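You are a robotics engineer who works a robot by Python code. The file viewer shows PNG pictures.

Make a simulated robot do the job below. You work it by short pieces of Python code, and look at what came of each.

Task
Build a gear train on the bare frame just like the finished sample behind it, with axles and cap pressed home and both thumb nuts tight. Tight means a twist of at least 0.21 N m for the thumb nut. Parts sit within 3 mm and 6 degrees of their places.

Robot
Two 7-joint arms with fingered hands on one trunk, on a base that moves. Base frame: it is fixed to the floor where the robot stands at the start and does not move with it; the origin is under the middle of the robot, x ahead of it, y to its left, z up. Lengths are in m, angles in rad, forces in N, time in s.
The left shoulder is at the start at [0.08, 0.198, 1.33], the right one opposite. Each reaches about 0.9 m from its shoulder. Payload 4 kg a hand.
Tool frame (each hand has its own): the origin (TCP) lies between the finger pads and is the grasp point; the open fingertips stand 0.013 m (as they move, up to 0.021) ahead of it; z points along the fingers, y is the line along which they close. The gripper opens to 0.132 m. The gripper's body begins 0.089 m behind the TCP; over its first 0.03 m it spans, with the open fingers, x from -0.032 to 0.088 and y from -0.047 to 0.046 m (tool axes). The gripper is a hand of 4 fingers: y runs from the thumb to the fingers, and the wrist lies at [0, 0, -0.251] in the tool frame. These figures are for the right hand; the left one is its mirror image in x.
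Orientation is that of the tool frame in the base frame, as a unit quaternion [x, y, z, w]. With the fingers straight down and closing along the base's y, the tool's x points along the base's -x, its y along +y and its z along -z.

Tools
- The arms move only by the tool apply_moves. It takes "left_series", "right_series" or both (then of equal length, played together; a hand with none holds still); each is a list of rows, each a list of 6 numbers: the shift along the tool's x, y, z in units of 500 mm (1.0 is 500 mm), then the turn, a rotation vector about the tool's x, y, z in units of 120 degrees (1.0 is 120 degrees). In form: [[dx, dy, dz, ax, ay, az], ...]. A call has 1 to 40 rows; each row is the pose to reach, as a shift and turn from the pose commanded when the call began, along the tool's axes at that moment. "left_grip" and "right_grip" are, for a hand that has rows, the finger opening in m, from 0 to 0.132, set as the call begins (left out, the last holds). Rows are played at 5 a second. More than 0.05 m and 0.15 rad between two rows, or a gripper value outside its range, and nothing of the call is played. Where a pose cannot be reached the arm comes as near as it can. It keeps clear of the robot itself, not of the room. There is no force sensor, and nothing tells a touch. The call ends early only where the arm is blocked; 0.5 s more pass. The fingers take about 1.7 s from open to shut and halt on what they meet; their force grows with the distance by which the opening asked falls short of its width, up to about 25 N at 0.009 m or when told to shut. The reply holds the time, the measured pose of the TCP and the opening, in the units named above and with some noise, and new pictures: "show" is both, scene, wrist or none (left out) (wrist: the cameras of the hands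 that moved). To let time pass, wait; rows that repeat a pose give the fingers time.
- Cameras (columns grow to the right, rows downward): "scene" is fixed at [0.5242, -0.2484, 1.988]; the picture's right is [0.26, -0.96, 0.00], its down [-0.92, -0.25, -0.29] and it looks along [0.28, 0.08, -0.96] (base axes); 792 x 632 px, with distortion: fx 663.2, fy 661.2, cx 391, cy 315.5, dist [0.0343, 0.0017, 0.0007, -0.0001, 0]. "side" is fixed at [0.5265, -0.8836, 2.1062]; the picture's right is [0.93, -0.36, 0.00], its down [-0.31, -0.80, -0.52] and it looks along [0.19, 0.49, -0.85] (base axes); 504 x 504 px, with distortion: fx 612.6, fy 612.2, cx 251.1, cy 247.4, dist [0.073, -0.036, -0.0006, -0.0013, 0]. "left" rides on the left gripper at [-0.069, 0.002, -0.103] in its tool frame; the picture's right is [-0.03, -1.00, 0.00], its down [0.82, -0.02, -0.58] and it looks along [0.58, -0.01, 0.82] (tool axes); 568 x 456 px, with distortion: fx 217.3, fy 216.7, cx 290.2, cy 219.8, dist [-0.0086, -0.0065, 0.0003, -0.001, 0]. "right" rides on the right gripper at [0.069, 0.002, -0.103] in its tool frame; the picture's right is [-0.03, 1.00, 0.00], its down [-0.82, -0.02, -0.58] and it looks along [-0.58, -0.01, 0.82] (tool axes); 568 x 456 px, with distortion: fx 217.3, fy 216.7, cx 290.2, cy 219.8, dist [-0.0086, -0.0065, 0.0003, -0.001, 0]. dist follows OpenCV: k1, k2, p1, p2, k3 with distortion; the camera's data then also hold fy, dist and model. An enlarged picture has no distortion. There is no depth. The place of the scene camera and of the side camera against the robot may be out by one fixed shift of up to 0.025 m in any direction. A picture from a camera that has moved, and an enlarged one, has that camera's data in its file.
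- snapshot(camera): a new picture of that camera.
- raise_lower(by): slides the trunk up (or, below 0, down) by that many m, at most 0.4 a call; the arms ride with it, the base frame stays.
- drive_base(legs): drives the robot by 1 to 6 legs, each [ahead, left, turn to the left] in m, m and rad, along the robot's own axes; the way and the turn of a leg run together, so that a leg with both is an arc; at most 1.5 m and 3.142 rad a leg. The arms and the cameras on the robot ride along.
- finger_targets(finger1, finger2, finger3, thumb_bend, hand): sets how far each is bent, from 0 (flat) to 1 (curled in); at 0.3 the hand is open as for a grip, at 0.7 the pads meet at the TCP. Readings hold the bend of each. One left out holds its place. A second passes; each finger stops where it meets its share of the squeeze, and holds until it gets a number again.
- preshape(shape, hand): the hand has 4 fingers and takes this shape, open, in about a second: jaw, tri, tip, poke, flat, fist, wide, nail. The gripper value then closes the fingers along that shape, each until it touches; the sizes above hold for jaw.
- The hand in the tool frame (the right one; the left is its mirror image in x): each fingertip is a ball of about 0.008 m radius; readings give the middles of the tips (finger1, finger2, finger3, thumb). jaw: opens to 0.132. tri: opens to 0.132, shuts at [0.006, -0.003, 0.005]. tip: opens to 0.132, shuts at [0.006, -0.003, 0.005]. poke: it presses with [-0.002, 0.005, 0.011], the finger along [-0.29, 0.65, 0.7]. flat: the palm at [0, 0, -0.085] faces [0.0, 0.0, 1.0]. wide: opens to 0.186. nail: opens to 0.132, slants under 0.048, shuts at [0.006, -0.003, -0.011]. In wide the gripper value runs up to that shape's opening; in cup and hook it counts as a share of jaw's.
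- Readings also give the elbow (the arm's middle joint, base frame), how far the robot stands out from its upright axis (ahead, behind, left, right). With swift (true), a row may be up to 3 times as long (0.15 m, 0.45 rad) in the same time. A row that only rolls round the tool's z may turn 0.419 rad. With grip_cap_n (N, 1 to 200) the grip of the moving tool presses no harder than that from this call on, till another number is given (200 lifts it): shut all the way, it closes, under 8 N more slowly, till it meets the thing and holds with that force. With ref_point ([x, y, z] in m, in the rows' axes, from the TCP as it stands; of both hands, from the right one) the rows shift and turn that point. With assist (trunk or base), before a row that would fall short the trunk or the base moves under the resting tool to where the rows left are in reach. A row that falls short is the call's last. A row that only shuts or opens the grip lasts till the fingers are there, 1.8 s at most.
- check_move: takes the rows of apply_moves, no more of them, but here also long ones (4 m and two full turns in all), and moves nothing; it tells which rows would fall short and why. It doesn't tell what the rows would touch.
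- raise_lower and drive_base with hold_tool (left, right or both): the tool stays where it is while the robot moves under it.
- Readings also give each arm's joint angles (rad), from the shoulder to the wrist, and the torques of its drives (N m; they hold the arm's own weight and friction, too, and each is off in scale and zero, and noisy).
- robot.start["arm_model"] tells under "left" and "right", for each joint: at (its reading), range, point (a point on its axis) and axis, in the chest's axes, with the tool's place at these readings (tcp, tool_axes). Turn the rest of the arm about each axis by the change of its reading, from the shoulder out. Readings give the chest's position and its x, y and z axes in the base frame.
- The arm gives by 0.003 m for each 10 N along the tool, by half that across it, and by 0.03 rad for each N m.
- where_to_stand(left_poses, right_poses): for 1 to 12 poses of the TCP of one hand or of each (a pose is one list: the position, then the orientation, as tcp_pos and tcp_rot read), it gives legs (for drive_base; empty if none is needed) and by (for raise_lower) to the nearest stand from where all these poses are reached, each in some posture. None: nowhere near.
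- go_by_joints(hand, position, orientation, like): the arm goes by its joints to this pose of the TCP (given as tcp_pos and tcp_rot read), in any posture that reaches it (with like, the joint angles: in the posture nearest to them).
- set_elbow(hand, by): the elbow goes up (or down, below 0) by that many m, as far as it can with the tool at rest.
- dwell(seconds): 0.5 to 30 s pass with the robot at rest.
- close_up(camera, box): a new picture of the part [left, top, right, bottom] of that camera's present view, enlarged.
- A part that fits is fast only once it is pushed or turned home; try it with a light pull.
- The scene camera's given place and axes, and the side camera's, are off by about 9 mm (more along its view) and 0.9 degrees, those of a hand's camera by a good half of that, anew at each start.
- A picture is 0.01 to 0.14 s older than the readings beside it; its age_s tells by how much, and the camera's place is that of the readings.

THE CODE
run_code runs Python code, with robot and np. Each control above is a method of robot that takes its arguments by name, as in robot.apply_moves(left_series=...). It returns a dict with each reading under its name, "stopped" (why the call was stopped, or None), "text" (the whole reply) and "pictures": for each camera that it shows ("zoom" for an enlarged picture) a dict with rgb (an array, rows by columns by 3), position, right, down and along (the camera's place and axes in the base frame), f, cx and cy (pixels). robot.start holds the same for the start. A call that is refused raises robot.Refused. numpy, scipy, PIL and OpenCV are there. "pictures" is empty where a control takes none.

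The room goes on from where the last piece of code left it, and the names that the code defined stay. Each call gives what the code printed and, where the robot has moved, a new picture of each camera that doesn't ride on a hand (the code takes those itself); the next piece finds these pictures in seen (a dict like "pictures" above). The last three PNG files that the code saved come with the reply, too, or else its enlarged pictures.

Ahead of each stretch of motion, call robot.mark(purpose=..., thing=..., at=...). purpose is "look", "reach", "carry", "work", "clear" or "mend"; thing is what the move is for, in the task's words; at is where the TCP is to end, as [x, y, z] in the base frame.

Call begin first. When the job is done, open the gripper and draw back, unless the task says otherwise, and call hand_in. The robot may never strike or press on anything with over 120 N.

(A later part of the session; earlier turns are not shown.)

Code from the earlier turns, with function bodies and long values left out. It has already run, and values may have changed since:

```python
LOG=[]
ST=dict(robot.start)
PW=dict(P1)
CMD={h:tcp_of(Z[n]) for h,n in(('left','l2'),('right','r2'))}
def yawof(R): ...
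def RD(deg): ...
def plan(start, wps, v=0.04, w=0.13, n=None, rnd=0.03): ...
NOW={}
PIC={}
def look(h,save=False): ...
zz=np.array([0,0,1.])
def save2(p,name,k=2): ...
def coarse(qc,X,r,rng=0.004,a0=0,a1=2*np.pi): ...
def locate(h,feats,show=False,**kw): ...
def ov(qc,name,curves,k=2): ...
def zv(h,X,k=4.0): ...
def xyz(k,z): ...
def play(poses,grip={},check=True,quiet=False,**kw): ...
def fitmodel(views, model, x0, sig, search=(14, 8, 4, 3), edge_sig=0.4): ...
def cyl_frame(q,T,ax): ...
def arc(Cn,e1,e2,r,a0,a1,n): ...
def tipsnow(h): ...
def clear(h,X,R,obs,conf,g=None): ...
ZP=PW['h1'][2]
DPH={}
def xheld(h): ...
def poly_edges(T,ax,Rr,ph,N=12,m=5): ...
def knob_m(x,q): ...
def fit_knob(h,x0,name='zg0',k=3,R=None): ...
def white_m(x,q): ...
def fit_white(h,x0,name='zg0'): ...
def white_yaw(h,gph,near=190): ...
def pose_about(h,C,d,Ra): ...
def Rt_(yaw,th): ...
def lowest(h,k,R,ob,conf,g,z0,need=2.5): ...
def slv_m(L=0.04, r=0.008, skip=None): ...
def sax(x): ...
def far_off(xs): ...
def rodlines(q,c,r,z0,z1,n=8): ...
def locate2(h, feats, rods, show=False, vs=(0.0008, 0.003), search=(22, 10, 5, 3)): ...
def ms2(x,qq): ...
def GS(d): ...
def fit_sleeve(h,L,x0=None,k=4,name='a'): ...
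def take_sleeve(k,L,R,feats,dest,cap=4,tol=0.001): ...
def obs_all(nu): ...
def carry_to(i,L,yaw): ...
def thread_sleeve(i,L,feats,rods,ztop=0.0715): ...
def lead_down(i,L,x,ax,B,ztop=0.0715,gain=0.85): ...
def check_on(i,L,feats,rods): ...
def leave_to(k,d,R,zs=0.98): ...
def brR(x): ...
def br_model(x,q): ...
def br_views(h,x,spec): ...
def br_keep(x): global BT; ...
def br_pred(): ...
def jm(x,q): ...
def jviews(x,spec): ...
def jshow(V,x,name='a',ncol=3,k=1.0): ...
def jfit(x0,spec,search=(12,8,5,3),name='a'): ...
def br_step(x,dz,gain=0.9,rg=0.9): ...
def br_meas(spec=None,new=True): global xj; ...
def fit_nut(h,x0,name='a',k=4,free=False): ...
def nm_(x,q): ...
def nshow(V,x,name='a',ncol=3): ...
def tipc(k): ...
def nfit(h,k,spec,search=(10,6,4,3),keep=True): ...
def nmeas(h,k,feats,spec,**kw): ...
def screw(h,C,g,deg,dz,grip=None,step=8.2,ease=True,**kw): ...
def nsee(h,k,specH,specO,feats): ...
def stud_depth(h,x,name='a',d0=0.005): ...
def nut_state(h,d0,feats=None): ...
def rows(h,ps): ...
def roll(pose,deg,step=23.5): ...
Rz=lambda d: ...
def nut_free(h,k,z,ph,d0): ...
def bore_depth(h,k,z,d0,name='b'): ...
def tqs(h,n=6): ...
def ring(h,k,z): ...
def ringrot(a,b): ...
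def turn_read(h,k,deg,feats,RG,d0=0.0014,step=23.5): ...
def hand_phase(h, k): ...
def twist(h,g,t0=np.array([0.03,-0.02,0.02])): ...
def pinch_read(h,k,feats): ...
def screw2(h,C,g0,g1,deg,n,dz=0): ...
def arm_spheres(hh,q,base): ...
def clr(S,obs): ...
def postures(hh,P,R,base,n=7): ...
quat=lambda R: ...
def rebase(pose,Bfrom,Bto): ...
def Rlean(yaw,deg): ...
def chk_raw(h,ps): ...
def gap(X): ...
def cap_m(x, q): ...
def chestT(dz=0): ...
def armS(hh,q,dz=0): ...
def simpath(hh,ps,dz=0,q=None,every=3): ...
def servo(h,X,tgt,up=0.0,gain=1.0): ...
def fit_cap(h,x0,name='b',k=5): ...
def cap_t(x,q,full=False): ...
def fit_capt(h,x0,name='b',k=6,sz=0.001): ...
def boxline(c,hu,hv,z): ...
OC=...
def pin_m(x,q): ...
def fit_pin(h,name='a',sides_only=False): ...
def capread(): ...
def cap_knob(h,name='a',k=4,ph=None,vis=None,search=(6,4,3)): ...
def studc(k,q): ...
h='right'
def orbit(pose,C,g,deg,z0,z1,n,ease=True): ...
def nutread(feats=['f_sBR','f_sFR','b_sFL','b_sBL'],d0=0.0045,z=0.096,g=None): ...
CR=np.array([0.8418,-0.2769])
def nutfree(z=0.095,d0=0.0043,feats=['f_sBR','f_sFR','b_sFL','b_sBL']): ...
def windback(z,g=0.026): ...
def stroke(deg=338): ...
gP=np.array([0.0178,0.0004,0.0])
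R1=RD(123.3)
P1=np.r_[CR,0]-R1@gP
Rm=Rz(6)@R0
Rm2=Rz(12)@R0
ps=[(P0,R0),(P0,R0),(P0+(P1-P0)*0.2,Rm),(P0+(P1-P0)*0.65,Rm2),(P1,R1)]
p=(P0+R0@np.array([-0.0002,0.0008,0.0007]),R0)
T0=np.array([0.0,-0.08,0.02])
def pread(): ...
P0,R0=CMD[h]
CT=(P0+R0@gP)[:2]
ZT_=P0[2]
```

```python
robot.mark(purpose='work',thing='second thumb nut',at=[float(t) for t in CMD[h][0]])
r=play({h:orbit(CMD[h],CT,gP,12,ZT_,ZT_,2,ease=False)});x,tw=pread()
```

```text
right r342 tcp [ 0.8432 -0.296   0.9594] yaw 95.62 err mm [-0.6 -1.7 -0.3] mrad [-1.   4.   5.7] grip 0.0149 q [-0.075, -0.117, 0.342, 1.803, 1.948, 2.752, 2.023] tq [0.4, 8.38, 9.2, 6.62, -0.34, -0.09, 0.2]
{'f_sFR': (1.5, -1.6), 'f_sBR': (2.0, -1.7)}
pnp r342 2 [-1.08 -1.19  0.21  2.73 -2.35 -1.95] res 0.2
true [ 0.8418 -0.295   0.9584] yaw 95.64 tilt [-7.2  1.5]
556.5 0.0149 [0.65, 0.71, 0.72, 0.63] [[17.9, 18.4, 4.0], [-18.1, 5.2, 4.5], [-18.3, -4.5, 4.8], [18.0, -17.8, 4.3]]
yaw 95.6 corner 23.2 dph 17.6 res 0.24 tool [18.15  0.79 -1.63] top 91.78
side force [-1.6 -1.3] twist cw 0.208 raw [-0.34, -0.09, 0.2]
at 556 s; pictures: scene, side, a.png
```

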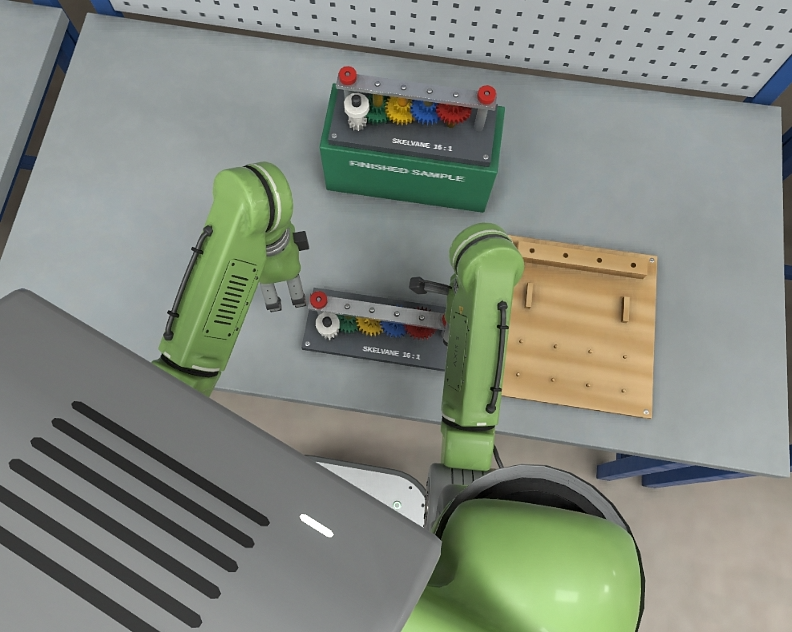

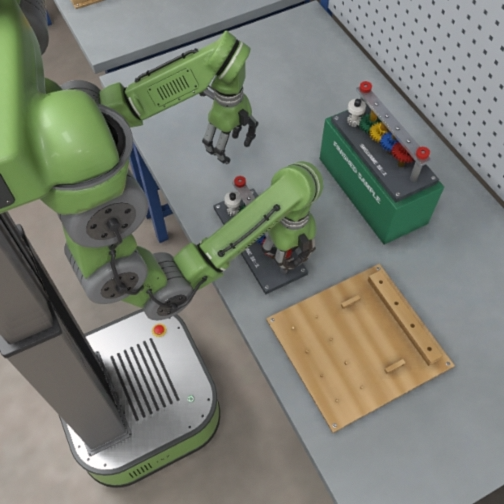

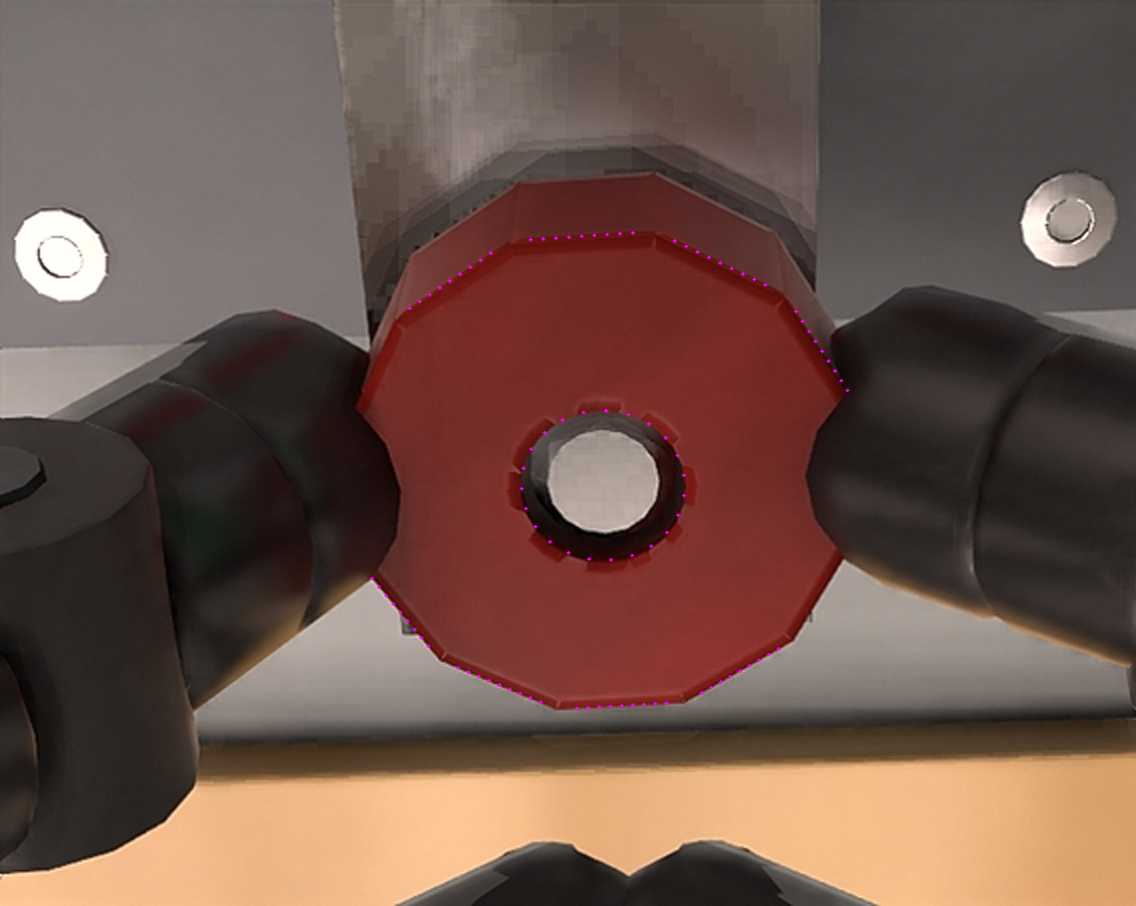

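```python
robot.mark(purpose='work',thing='second thumb nut',at=[float(t) for t in CMD[h][0]])
r=play({h:orbit(CMD[h],CT+[0.0002,0.0002],gP,16,ZT_+0.0003,ZT_+0.0007,2,ease=False)});x,tw=pread()
```

```text
right r343 tcp [ 0.8374 -0.2965  0.9581] yaw 79.33 err mm [-1.7 -2.7 -2.3] mrad [0.2 5.8 0.5] grip 0.0148 q [-0.079, -0.105, 0.293, 1.85, 1.911, 2.791, 2.274] tq [-0.01, 7.92, 8.7, 6.25, -0.22, 0.18, 0.16]
{'f_sBR': (1.2, -2.2)}
pnp r343 1 [-0.93 -1.17 -0.16  3.01 -2.18 -1.39] res 0.1
true [ 0.8365 -0.2949  0.9574] yaw 79.32 tilt [-7.7  3.7]
557.2 0.0148 [0.64, 0.71, 0.72, 0.63] [[17.9, 18.4, 4.0], [-18.1, 5.2, 4.5], [-18.3, -4.5, 4.8], [18.0, -17.8, 4.3]]
yaw 79.3 corner 8.4 dph 19.1 res 0.24 tool [17.98  1.1  -1.4 ] top 90.56
side force [-4.5 -1.1] twist cw 0.211 raw [-0.22, 0.18, 0.16]
at 557 s; pictures: scene, side, a.png
```

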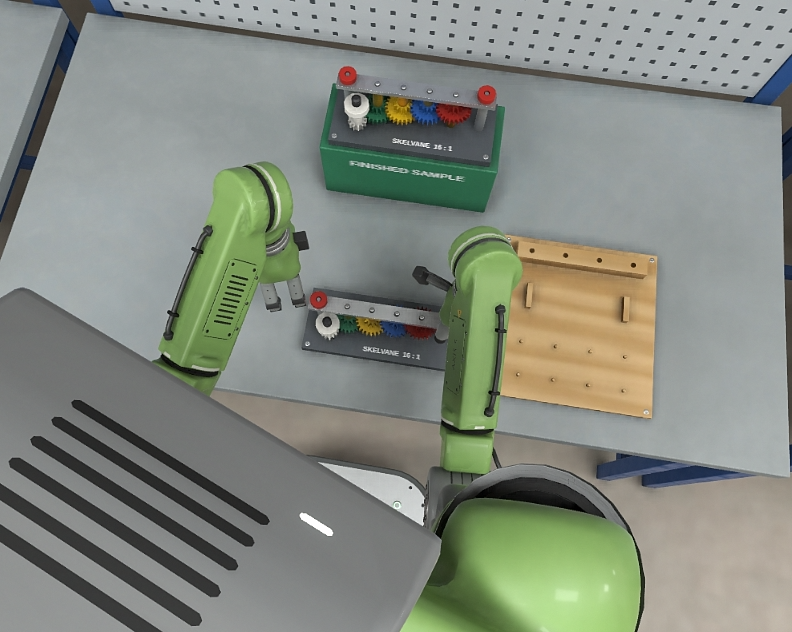

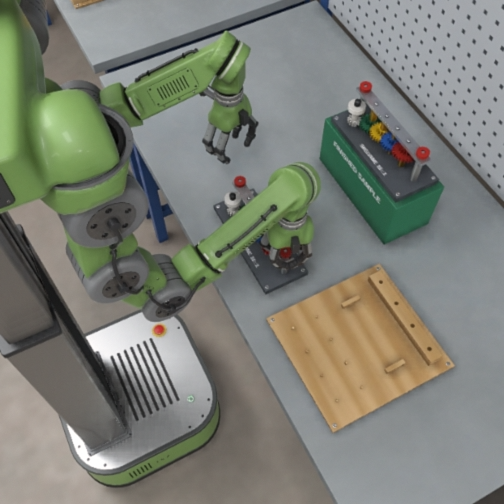

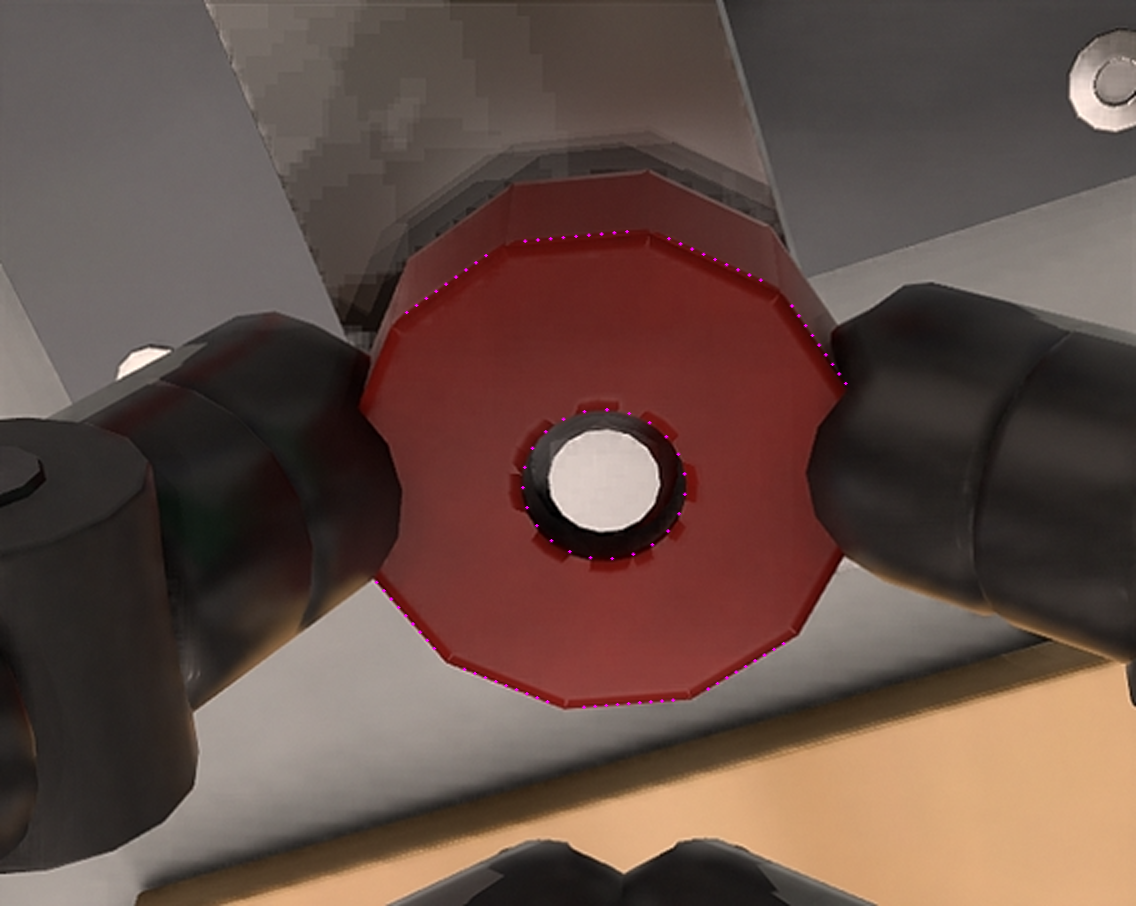

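```python
robot.mark(purpose='work',thing='second thumb nut',at=[float(t) for t in CMD[h][0]])
yw=yawof(CMD[h][1]);CT2=CT+[0.0001,0.0002]
ps=[CMD[h]]*2+orbit(CMD[h],CT2,gP,-(115.3-yw),ZT_+0.0007,ZT_+0.0003,5,ease=False)
r=play({h:ps},{h:0.034});tipsnow(h);print('free',ST['right_joint torques'][4:])
x,y=nutfree(0.091,0.0004,feats=['f_sBR','f_sFR','b_sBL','b_sFL'])
print([(l['time'],l['right_joint torques'][4:]) for l in LOG[-22:] if 'right_joint torques' in l])
```

```text
right r344 tcp [ 0.8481 -0.2952  0.9599] yaw 115.20 err mm [-1.8 -2.6 -0.1] mrad [ 4.   1.2 -1.7] grip 0.0332 q [-0.077, -0.127, 0.389, 1.758, 1.983, 2.716, 1.714] tq [-0.3, 7.29, 8.4, 6.64, 0.01, -0.07, 0.05]
559.9 0.0332 [0.6, 0.6, 0.6, 0.6] [[18.0, 24.8, 5.2], [-18.4, 25.5, 4.8], [-18.0, -25.9, 6.4], [18.0, -24.5, 5.1]]
free [0.01, -0.07, 0.05]
{'f_sFR': (1.0, -1.7)}
pnp r344 1 [-0.22 -1.13 -0.43  3.33 -0.94  0.52] res 0.1
true [ 0.8472 -0.294   0.9594] yaw 115.15 tilt [-3.   6.8]
top over plate 91.85 off [ 0.5  -0.45] corner 8.6 res 0.19 tool [17.76  1.31 -0.62]
stud top under nut top 0.38 r 3.00 side -0.01 res 0.05
[(501.8, [0.05, -0.1, 0.03]), (502.8, [-0.02, -0.11, 0.0]), (507.9, [0.11, -0.26, 0.05]), (512.6, [0.17, 0.28, -0.02]), (517.8, [0.01, -0.07, 0.02]), (518.9, [-0.03, -0.03, 0.01]), (522.8, [-0.21, -0.35, -0.06]), (527.3, [0.03, -0.1, -0.03]), (529.0, [0.05, 0.04, -0.04]), (532.6, [-0.33, -0.27, 0.05]), (537.1, [-0.1, 0.02, 0.01]), (538.8, [-0.07, -0.01, 0.0]), (542.6, [-0.14, -0.21, 0.05]), (546.4, [-0.12, -0.01, -0.04]), (548.6, [-0.09, -0.14, 0.04]), (550.7, [-0.3, -0.22, 0.05]), (552.7, [0.02, -0.11, 0.06]), (554.0, [-0.06, 0.01, -0.05]), (555.7, [-0.23, 0.02, 0.16]), (556.5, [-0.34, -0.09, 0.2]), (557.2, [-0.22, 0.18, 0.16]), (559.9, [0.01, -0.07, 0.05])]
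at 560 s; pictures: scene, side, a.png, tmp_ov.png, b.png
```

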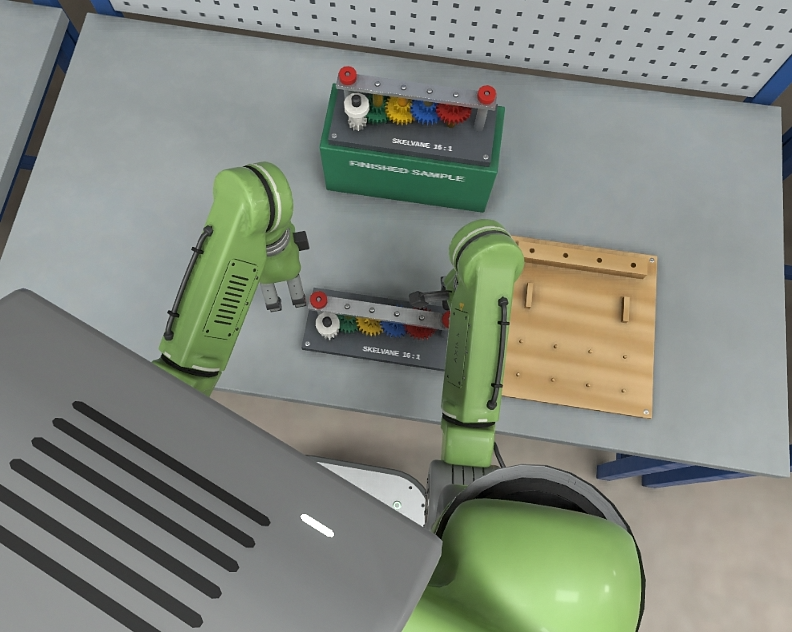

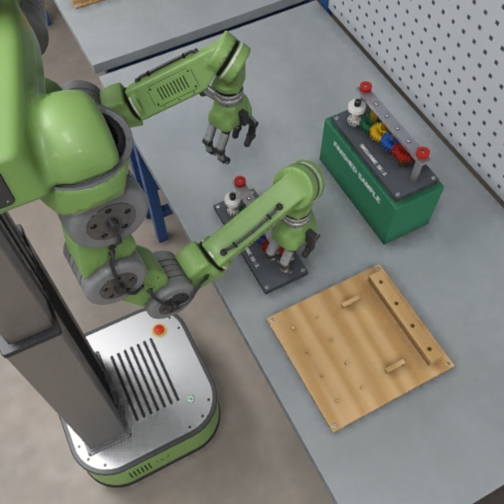

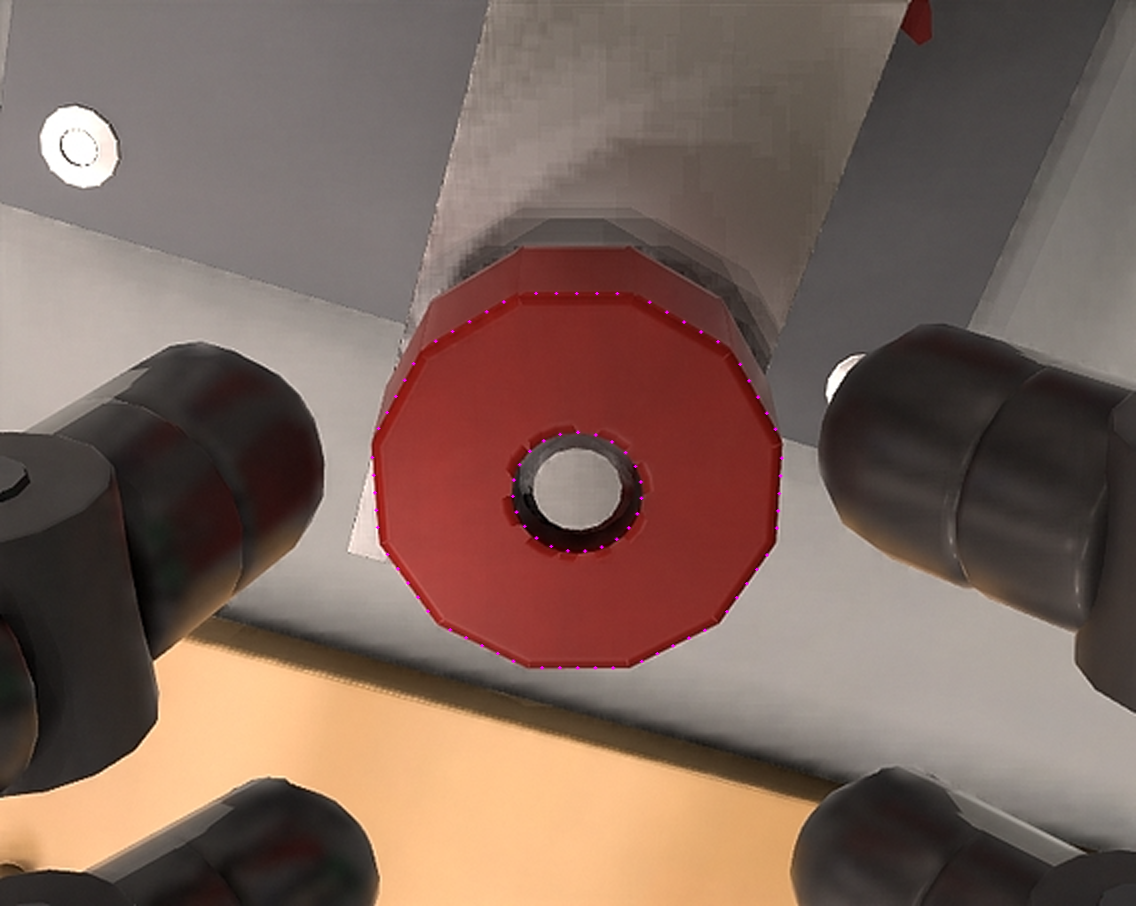

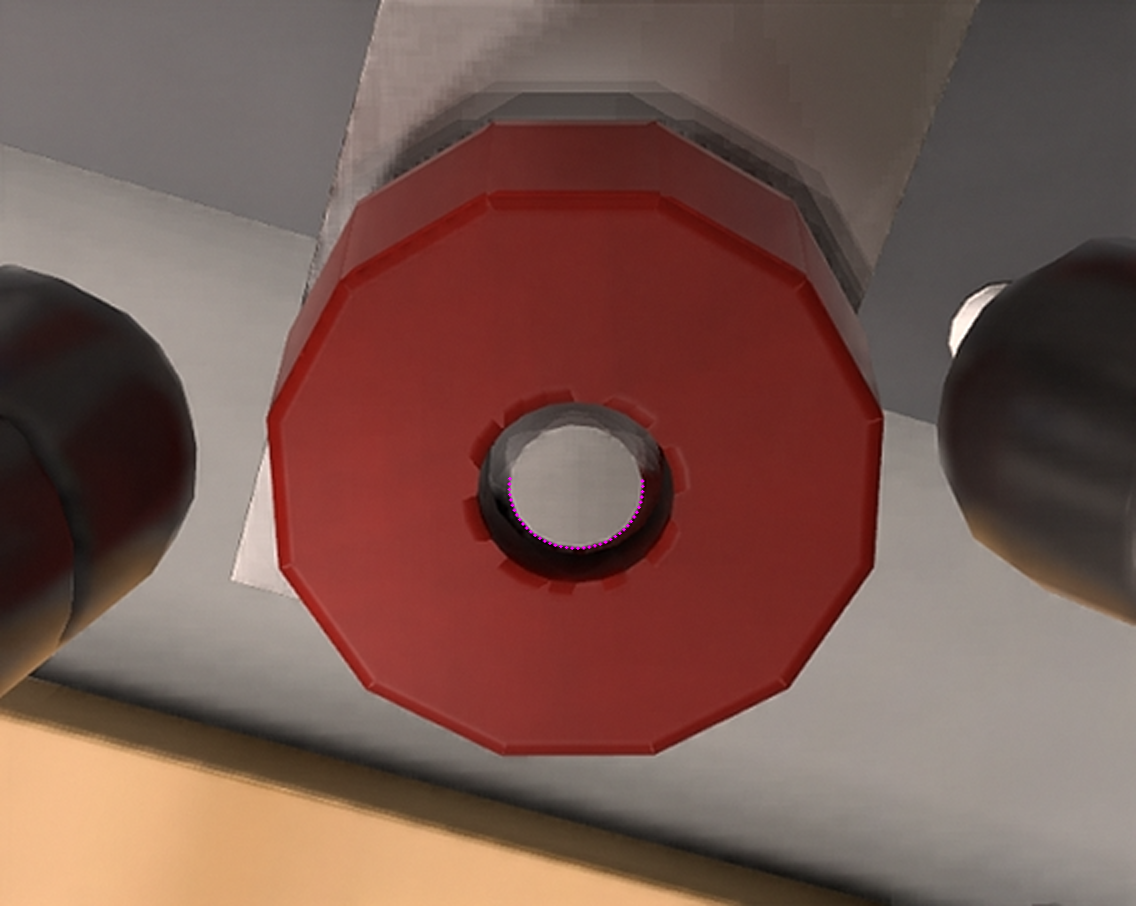

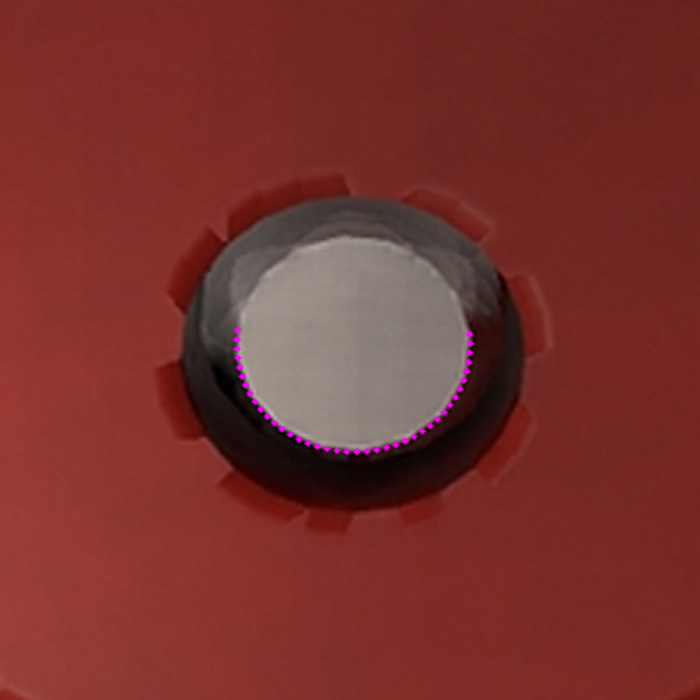

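```python
P0,R0=CMD[h];p=(P0+R0@np.array([-0.0004,0.0004,0.0]),R0);CT3=(p[0]+R0@gP)[:2];print(CT3)
robot.mark(purpose='work',thing='second thumb nut',at=[float(t) for t in p[0]])
r=play({h:[p]*7+orbit(p,CT3,gP,20,p[0][2],p[0][2],3,ease=False)},{h:0.0});x,tw=pread()
```

```text
[ 0.8432 -0.2766]
right r345 tcp [ 0.8437 -0.2963  0.9592] yaw 95.15 err mm [-0.8 -1.9 -0.8] mrad [ 1.4  4.7 -2.7] grip 0.0148 q [-0.073, -0.11, 0.328, 1.812, 1.946, 2.754, 2.026] tq [-0.59, 7.38, 8.8, 6.02, 0.13, 0.4, 0.12]
{'f_sFR': (1.4, -1.0), 'f_sBR': (1.9, -1.3)}
pnp r345 2 [-1.   -0.96  0.46  2.   -1.8  -3.04] res 0.2
true [ 0.8424 -0.2957  0.9581] yaw 95.23 tilt [-8.   3.2]
562.8 0.0148 [0.65, 0.71, 0.72, 0.63] [[17.7, 17.0, 4.2], [-18.3, 5.6, 3.6], [-17.5, -4.2, 4.7], [16.4, -18.4, 4.5]]
yaw 95.2 corner 8.4 dph 3.1 res 0.24 tool [18.64  0.24 -1.74] top 91.63
side force [-3.5  0.5] twist cw 0.162 raw [0.13, 0.4, 0.12]
at 563 s; pictures: scene, side, a.png
```

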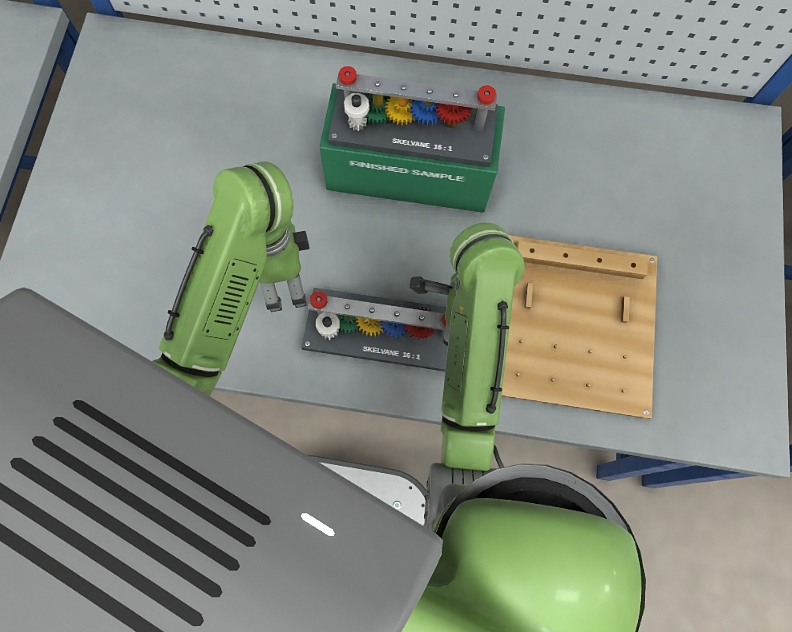

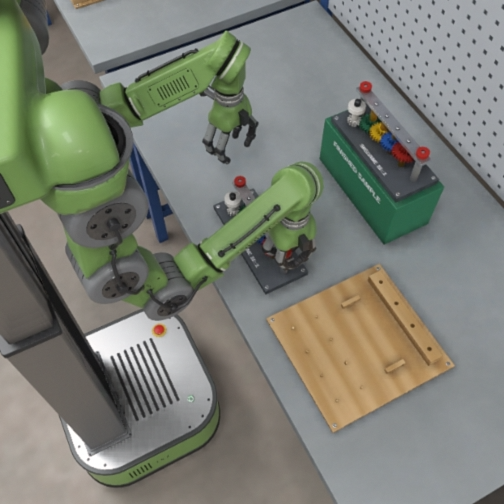

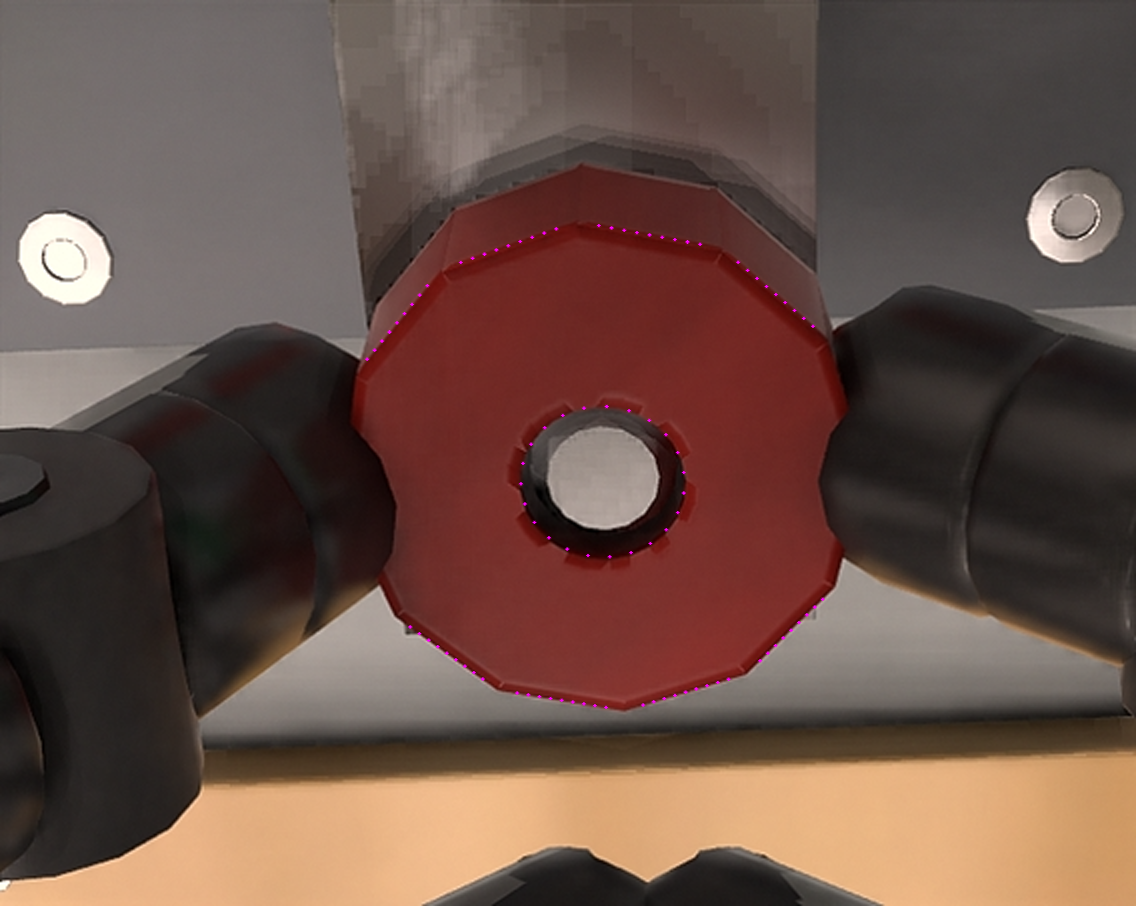

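```python
z=CMD[h][0][2];robot.mark(purpose='work',thing='second thumb nut',at=[float(t) for t in CMD[h][0]])
r=play({h:orbit(CMD[h],CT3+[0.0002,0.0],gP,18,z+0.0003,z+0.001,3,ease=False)});x,tw=pread()
```

```text
right r346 tcp [ 0.8372 -0.294   0.9584] yaw 77.71 err mm [-1.9 -0.1 -2.6] mrad [-1.7  7.3  7.1] grip 0.0147 q [-0.08, -0.096, 0.283, 1.854, 1.895, 2.806, 2.292] tq [-0.65, 8.15, 9.78, 7.74, 0.06, 0.34, 0.22]
{'f_sBR': (0.7, 0.7)}
pnp r346 1 [-0.35  0.48  0.25 -1.53 -1.08 -0.06] res 0.1
true [ 0.8366 -0.2945  0.9586] yaw 77.67 tilt [-8.5 -3. ]
564.6 0.0147 [0.65, 0.71, 0.72, 0.63] [[17.7, 17.0, 4.2], [-18.3, 5.6, 3.6], [-17.5, -4.2, 4.7], [18.1, -18.1, 4.8]]
yaw 77.7 corner 25.7 dph 8.0 res 0.22 tool [18.3  -0.03 -1.54] top 91.78
side force [-2.6  0.5] twist cw 0.247 raw [0.06, 0.34, 0.22]
at 565 s; pictures: scene, side, a.png
```

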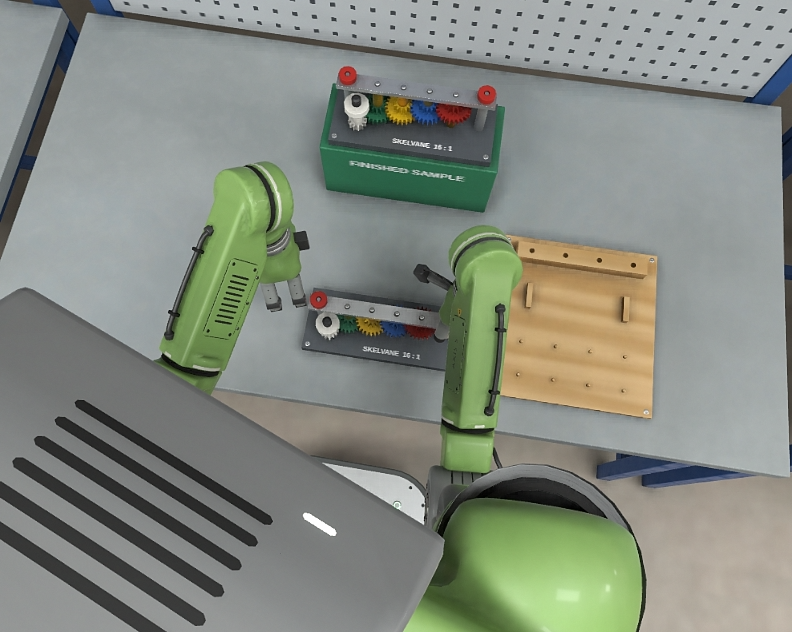

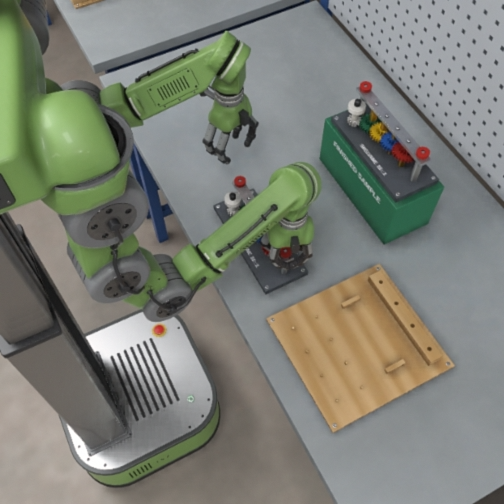

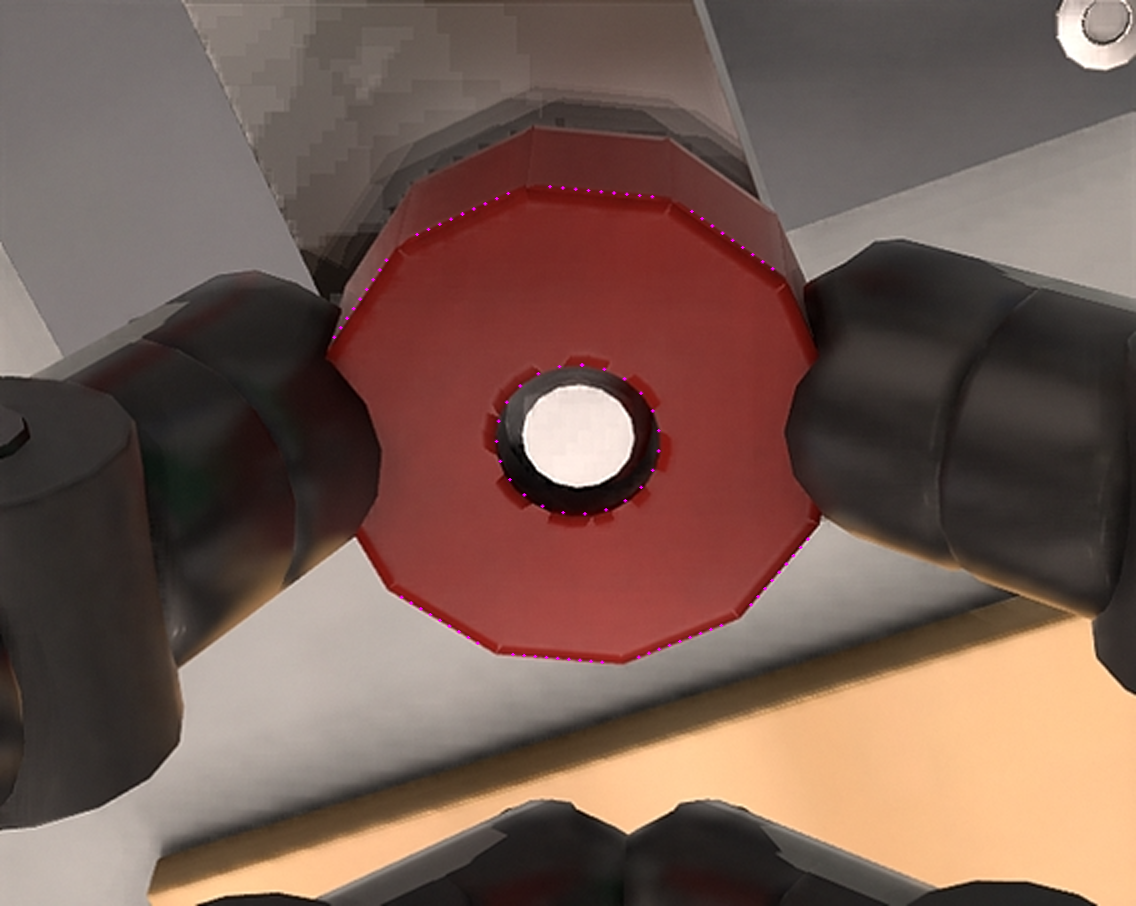

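```python
z=CMD[h][0][2];robot.mark(purpose='work',thing='second thumb nut',at=[float(t) for t in CMD[h][0]])
r=play({h:orbit(CMD[h],CT3+[0.0001,0.0],gP,16,z+0.0003,z+0.0008,3,ease=False)});x,tw=pread()
```

```text
right r347 tcp [ 0.8327 -0.2938  0.9601] yaw 61.89 err mm [-1.8 -1.7 -1.7] mrad [-6.6  2.  10.3] grip 0.0147 q [-0.093, -0.079, 0.222, 1.909, 1.864, 2.834, 2.55] tq [-0.31, 8.59, 10.36, 7.99, 0.21, 0.42, 0.26]
{'f_sBR': (0.7, -1.9)}
pnp r347 1 [-0.94 -0.82 -0.14  2.19 -2.15 -1.38] res 0.1
true [ 0.8321 -0.2923  0.9596] yaw 61.88 tilt [-3.1 -3.4]
565.7 0.0147 [0.65, 0.71, 0.72, 0.63] [[17.7, 17.0, 4.2], [-18.3, 5.6, 3.6], [-17.5, -4.2, 4.7], [18.1, -18.1, 4.8]]
yaw 61.9 corner 14.4 dph 12.5 res 0.26 tool [17.46  0.12 -0.73] top 92.00
side force [-1.4  1.3] twist cw 0.273 raw [0.21, 0.42, 0.26]
at 566 s; pictures: scene, side, a.png
```

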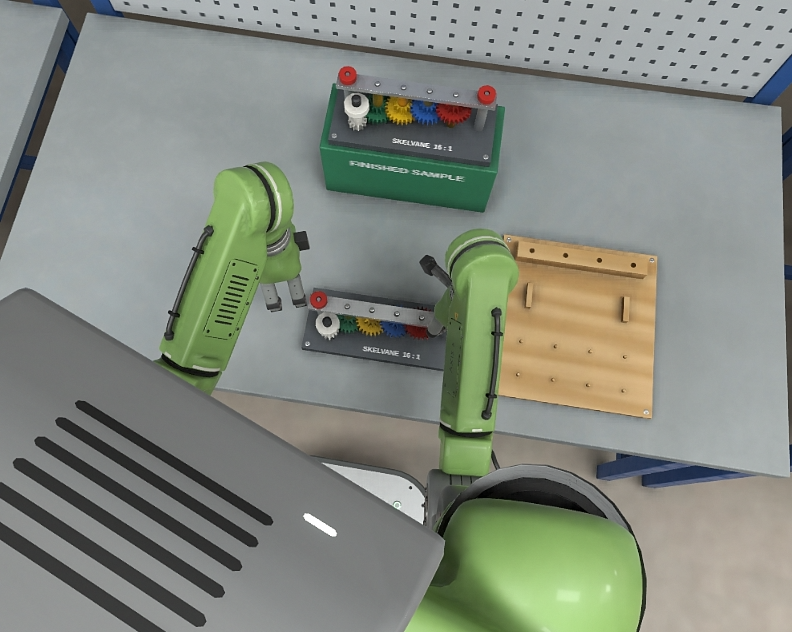

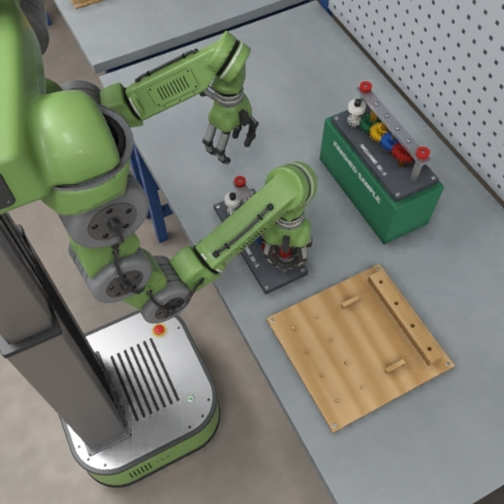

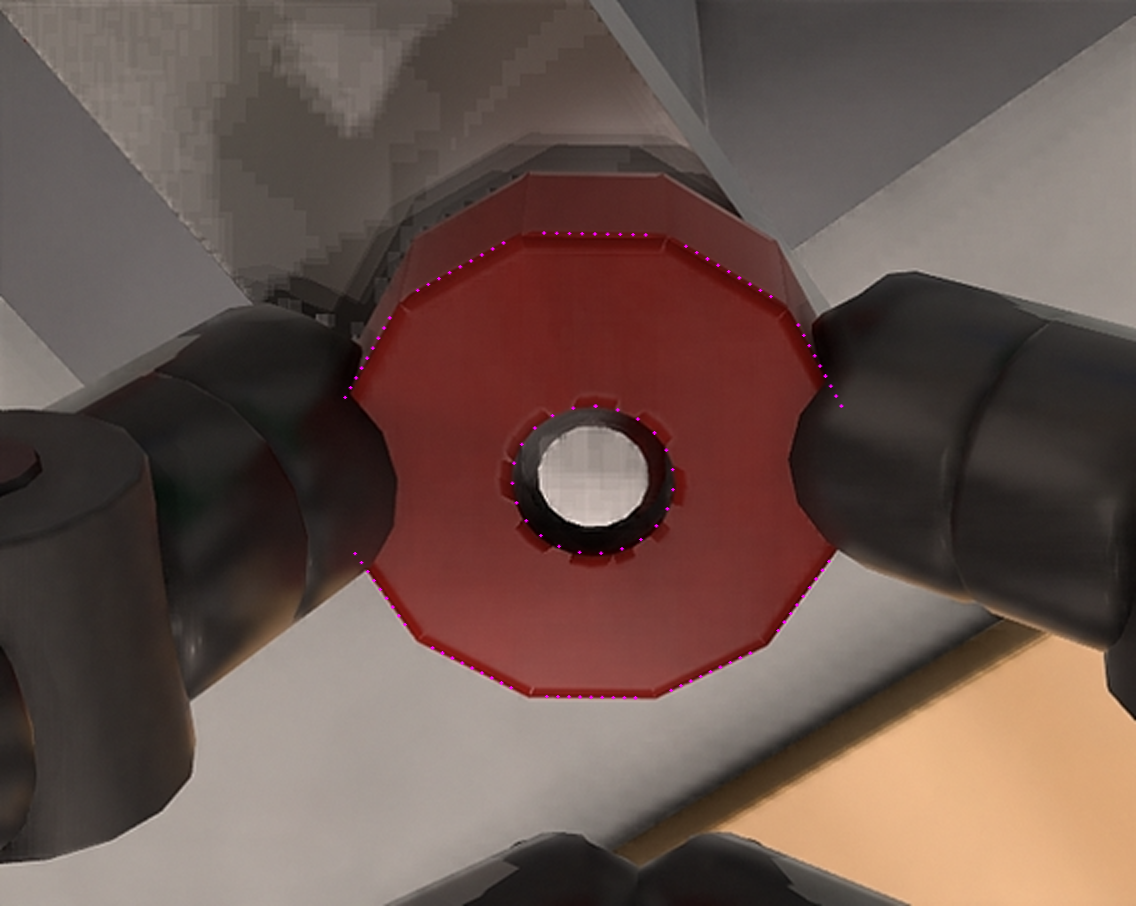

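```python
z=CMD[h][0][2];robot.mark(purpose='work',thing='second thumb nut',at=[float(t) for t in CMD[h][0]])
ps=orbit(CMD[h],CT3+[0.0,0.0],gP,14,z,z-0.0002,3,ease=False);print(chk_raw(h,ps))
r=play({h:ps});x,tw=pread();print([l for l in r['text'].split('\n') if 'allow' in l or 'reach' in l])
```

```text
every row is in reach
right r348 tcp [ 0.8305 -0.2912  0.9586] yaw 48.02 err mm [-0.3 -1.8 -3. ] mrad [-4.2  6.4 12.6] grip 0.0148 q [-0.099, -0.073, 0.202, 1.925, 1.847, 2.857, 2.779] tq [-0.19, 9.64, 9.7, 7.85, 0.18, 0.21, 0.35]
{'b_sFL': (-0.0, -5.0), 'f_sBR': (1.6, -1.7)}
pnp r348 2 [-0.57 -0.63  3.42  6.94 -8.71  4.87] res 0.6
true [ 0.8288 -0.2906  0.955 ] yaw 47.51 tilt [-4.6  3.7]
566.8 0.0148 [0.65, 0.71, 0.72, 0.63] [[17.7, 17.0, 4.2], [-18.3, 5.6, 3.6], [-17.5, -4.2, 4.7], [17.1, -17.6, 4.6]]
yaw 47.5 corner 3.8 dph 16.3 res 0.21 tool [17.2   0.15 -0.74] top 87.43
side force [3.  1.8] twist cw 0.319 raw [0.18, 0.21, 0.35]
["right joints allow a turn about the tool's z of: [0.175, -6.283]"]
at 567 s; pictures: scene, side, a.png
```

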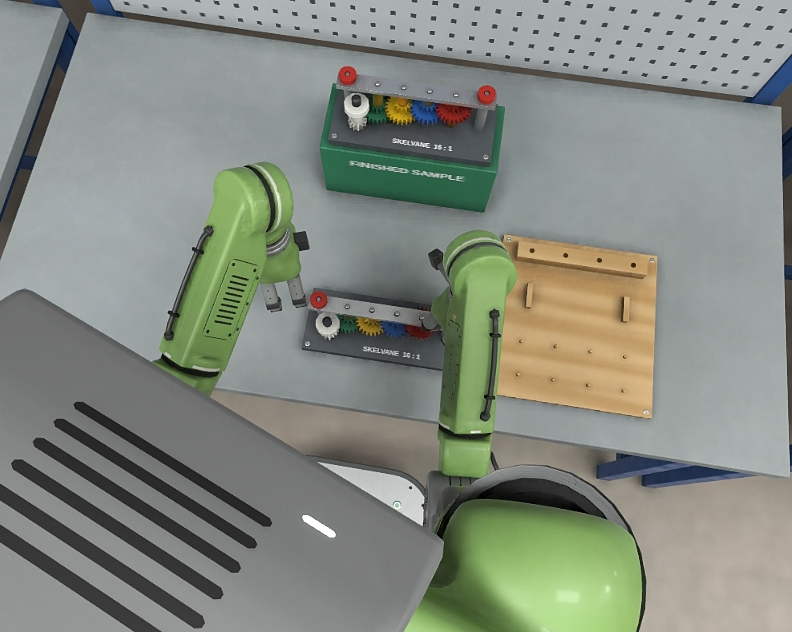

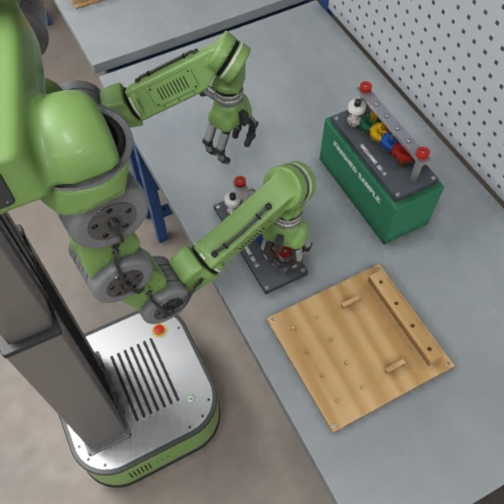

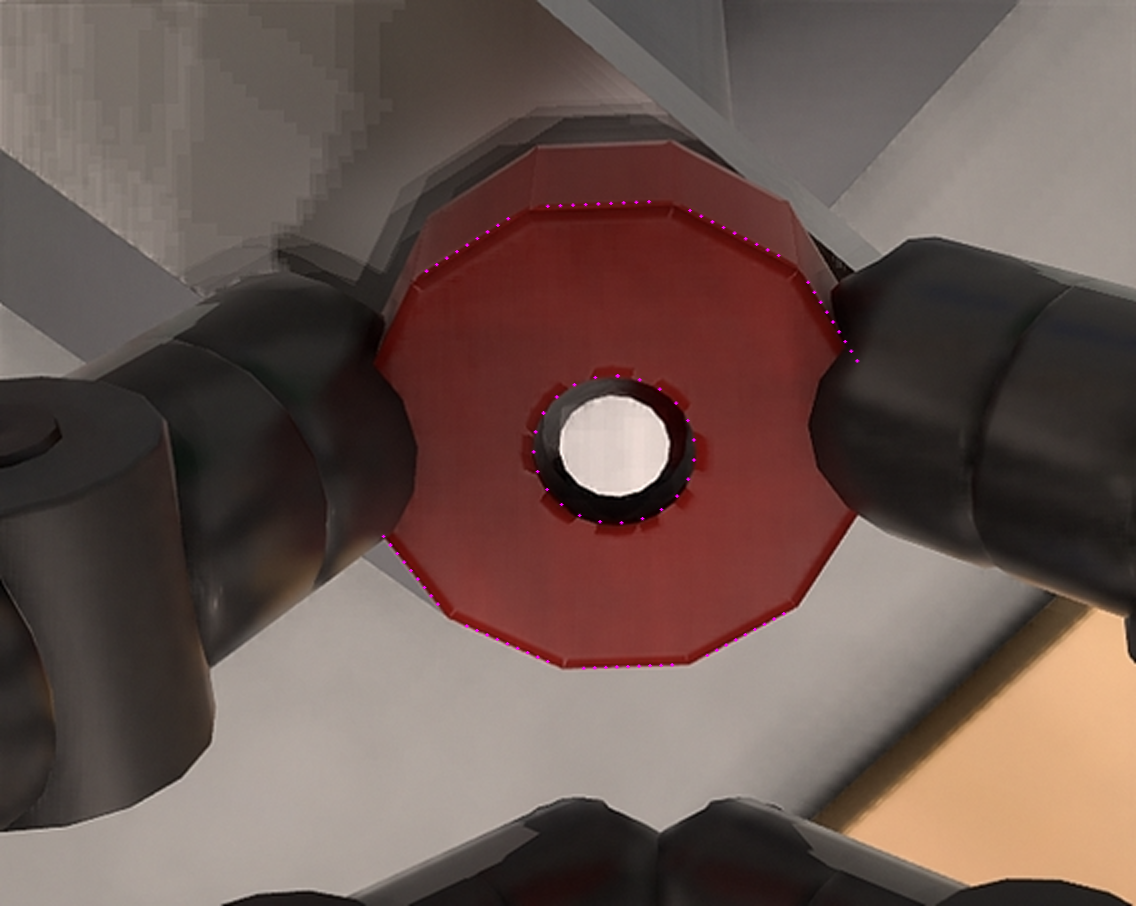

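```python
P0,R0=CMD[h]
for tgt,yw in(((0.84,-0.36,1.04),110),((0.84,-0.36,1.04),140),((0.86,-0.36,1.04),110),((0.86,-0.37,1.03),90)):
    wp=[(P0+[0,0,0.035],R0),(np.array(tgt),RD(yw))];ps=[CMD[h]]*2+plan(CMD[h],wp,v=0.03,rnd=0.02);t=chk_raw(h,ps);print(tgt,yw,len(ps),t)
    if 'every row' in t:break
else:raise RuntimeError('no way')
OC['nut2']=('cyl',PW['postR'],0.0142,ZP+0.080,ZP+0.0915)
print([clear(h,P,R,OC,[(28,28)],np.zeros(3)) for P,R in ps[:8]])
robot.mark(purpose='clear',thing='second thumb nut',at=[float(t) for t in tgt])
r=play({h:ps},{h:0.05});tipsnow(h)
look('left');save2(PIC['right'],'a');save2(PIC['left'],'b')
```

```text
(0.84, -0.36, 1.04) 110 14 every row is in reach
[(np.float64(3.7), 'nut2'), (np.float64(3.7), 'nut2'), (np.float64(7.0), 'nut2'), (np.float64(23.7), 'nut2'), (np.float64(31.5), 'nut2'), (np.float64(36.1), 'nut2'), (np.float64(41.6), 'nut2'), (np.float64(48.0), 'nut2')]
right r349 tcp [ 0.8389 -0.362   1.0389] yaw 110.06 err mm [-1.1 -2.  -1.1] mrad [2.2 2.3 1. ] grip 0.051 q [0.117, -0.592, 1.311, 1.309, 1.95, 2.752, 1.58] tq [-0.67, 6.27, 10.46, 6.01, -0.11, 0.01, 0.03]
571.3 0.051 [0.55, 0.55, 0.55, 0.54] [[18.4, 32.8, 6.2], [-17.2, 33.3, 4.8], [-17.6, -33.9, 4.8], [17.5, -34.6, 5.1]]
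at 571 s; pictures: scene, side, a.png, b.png
```

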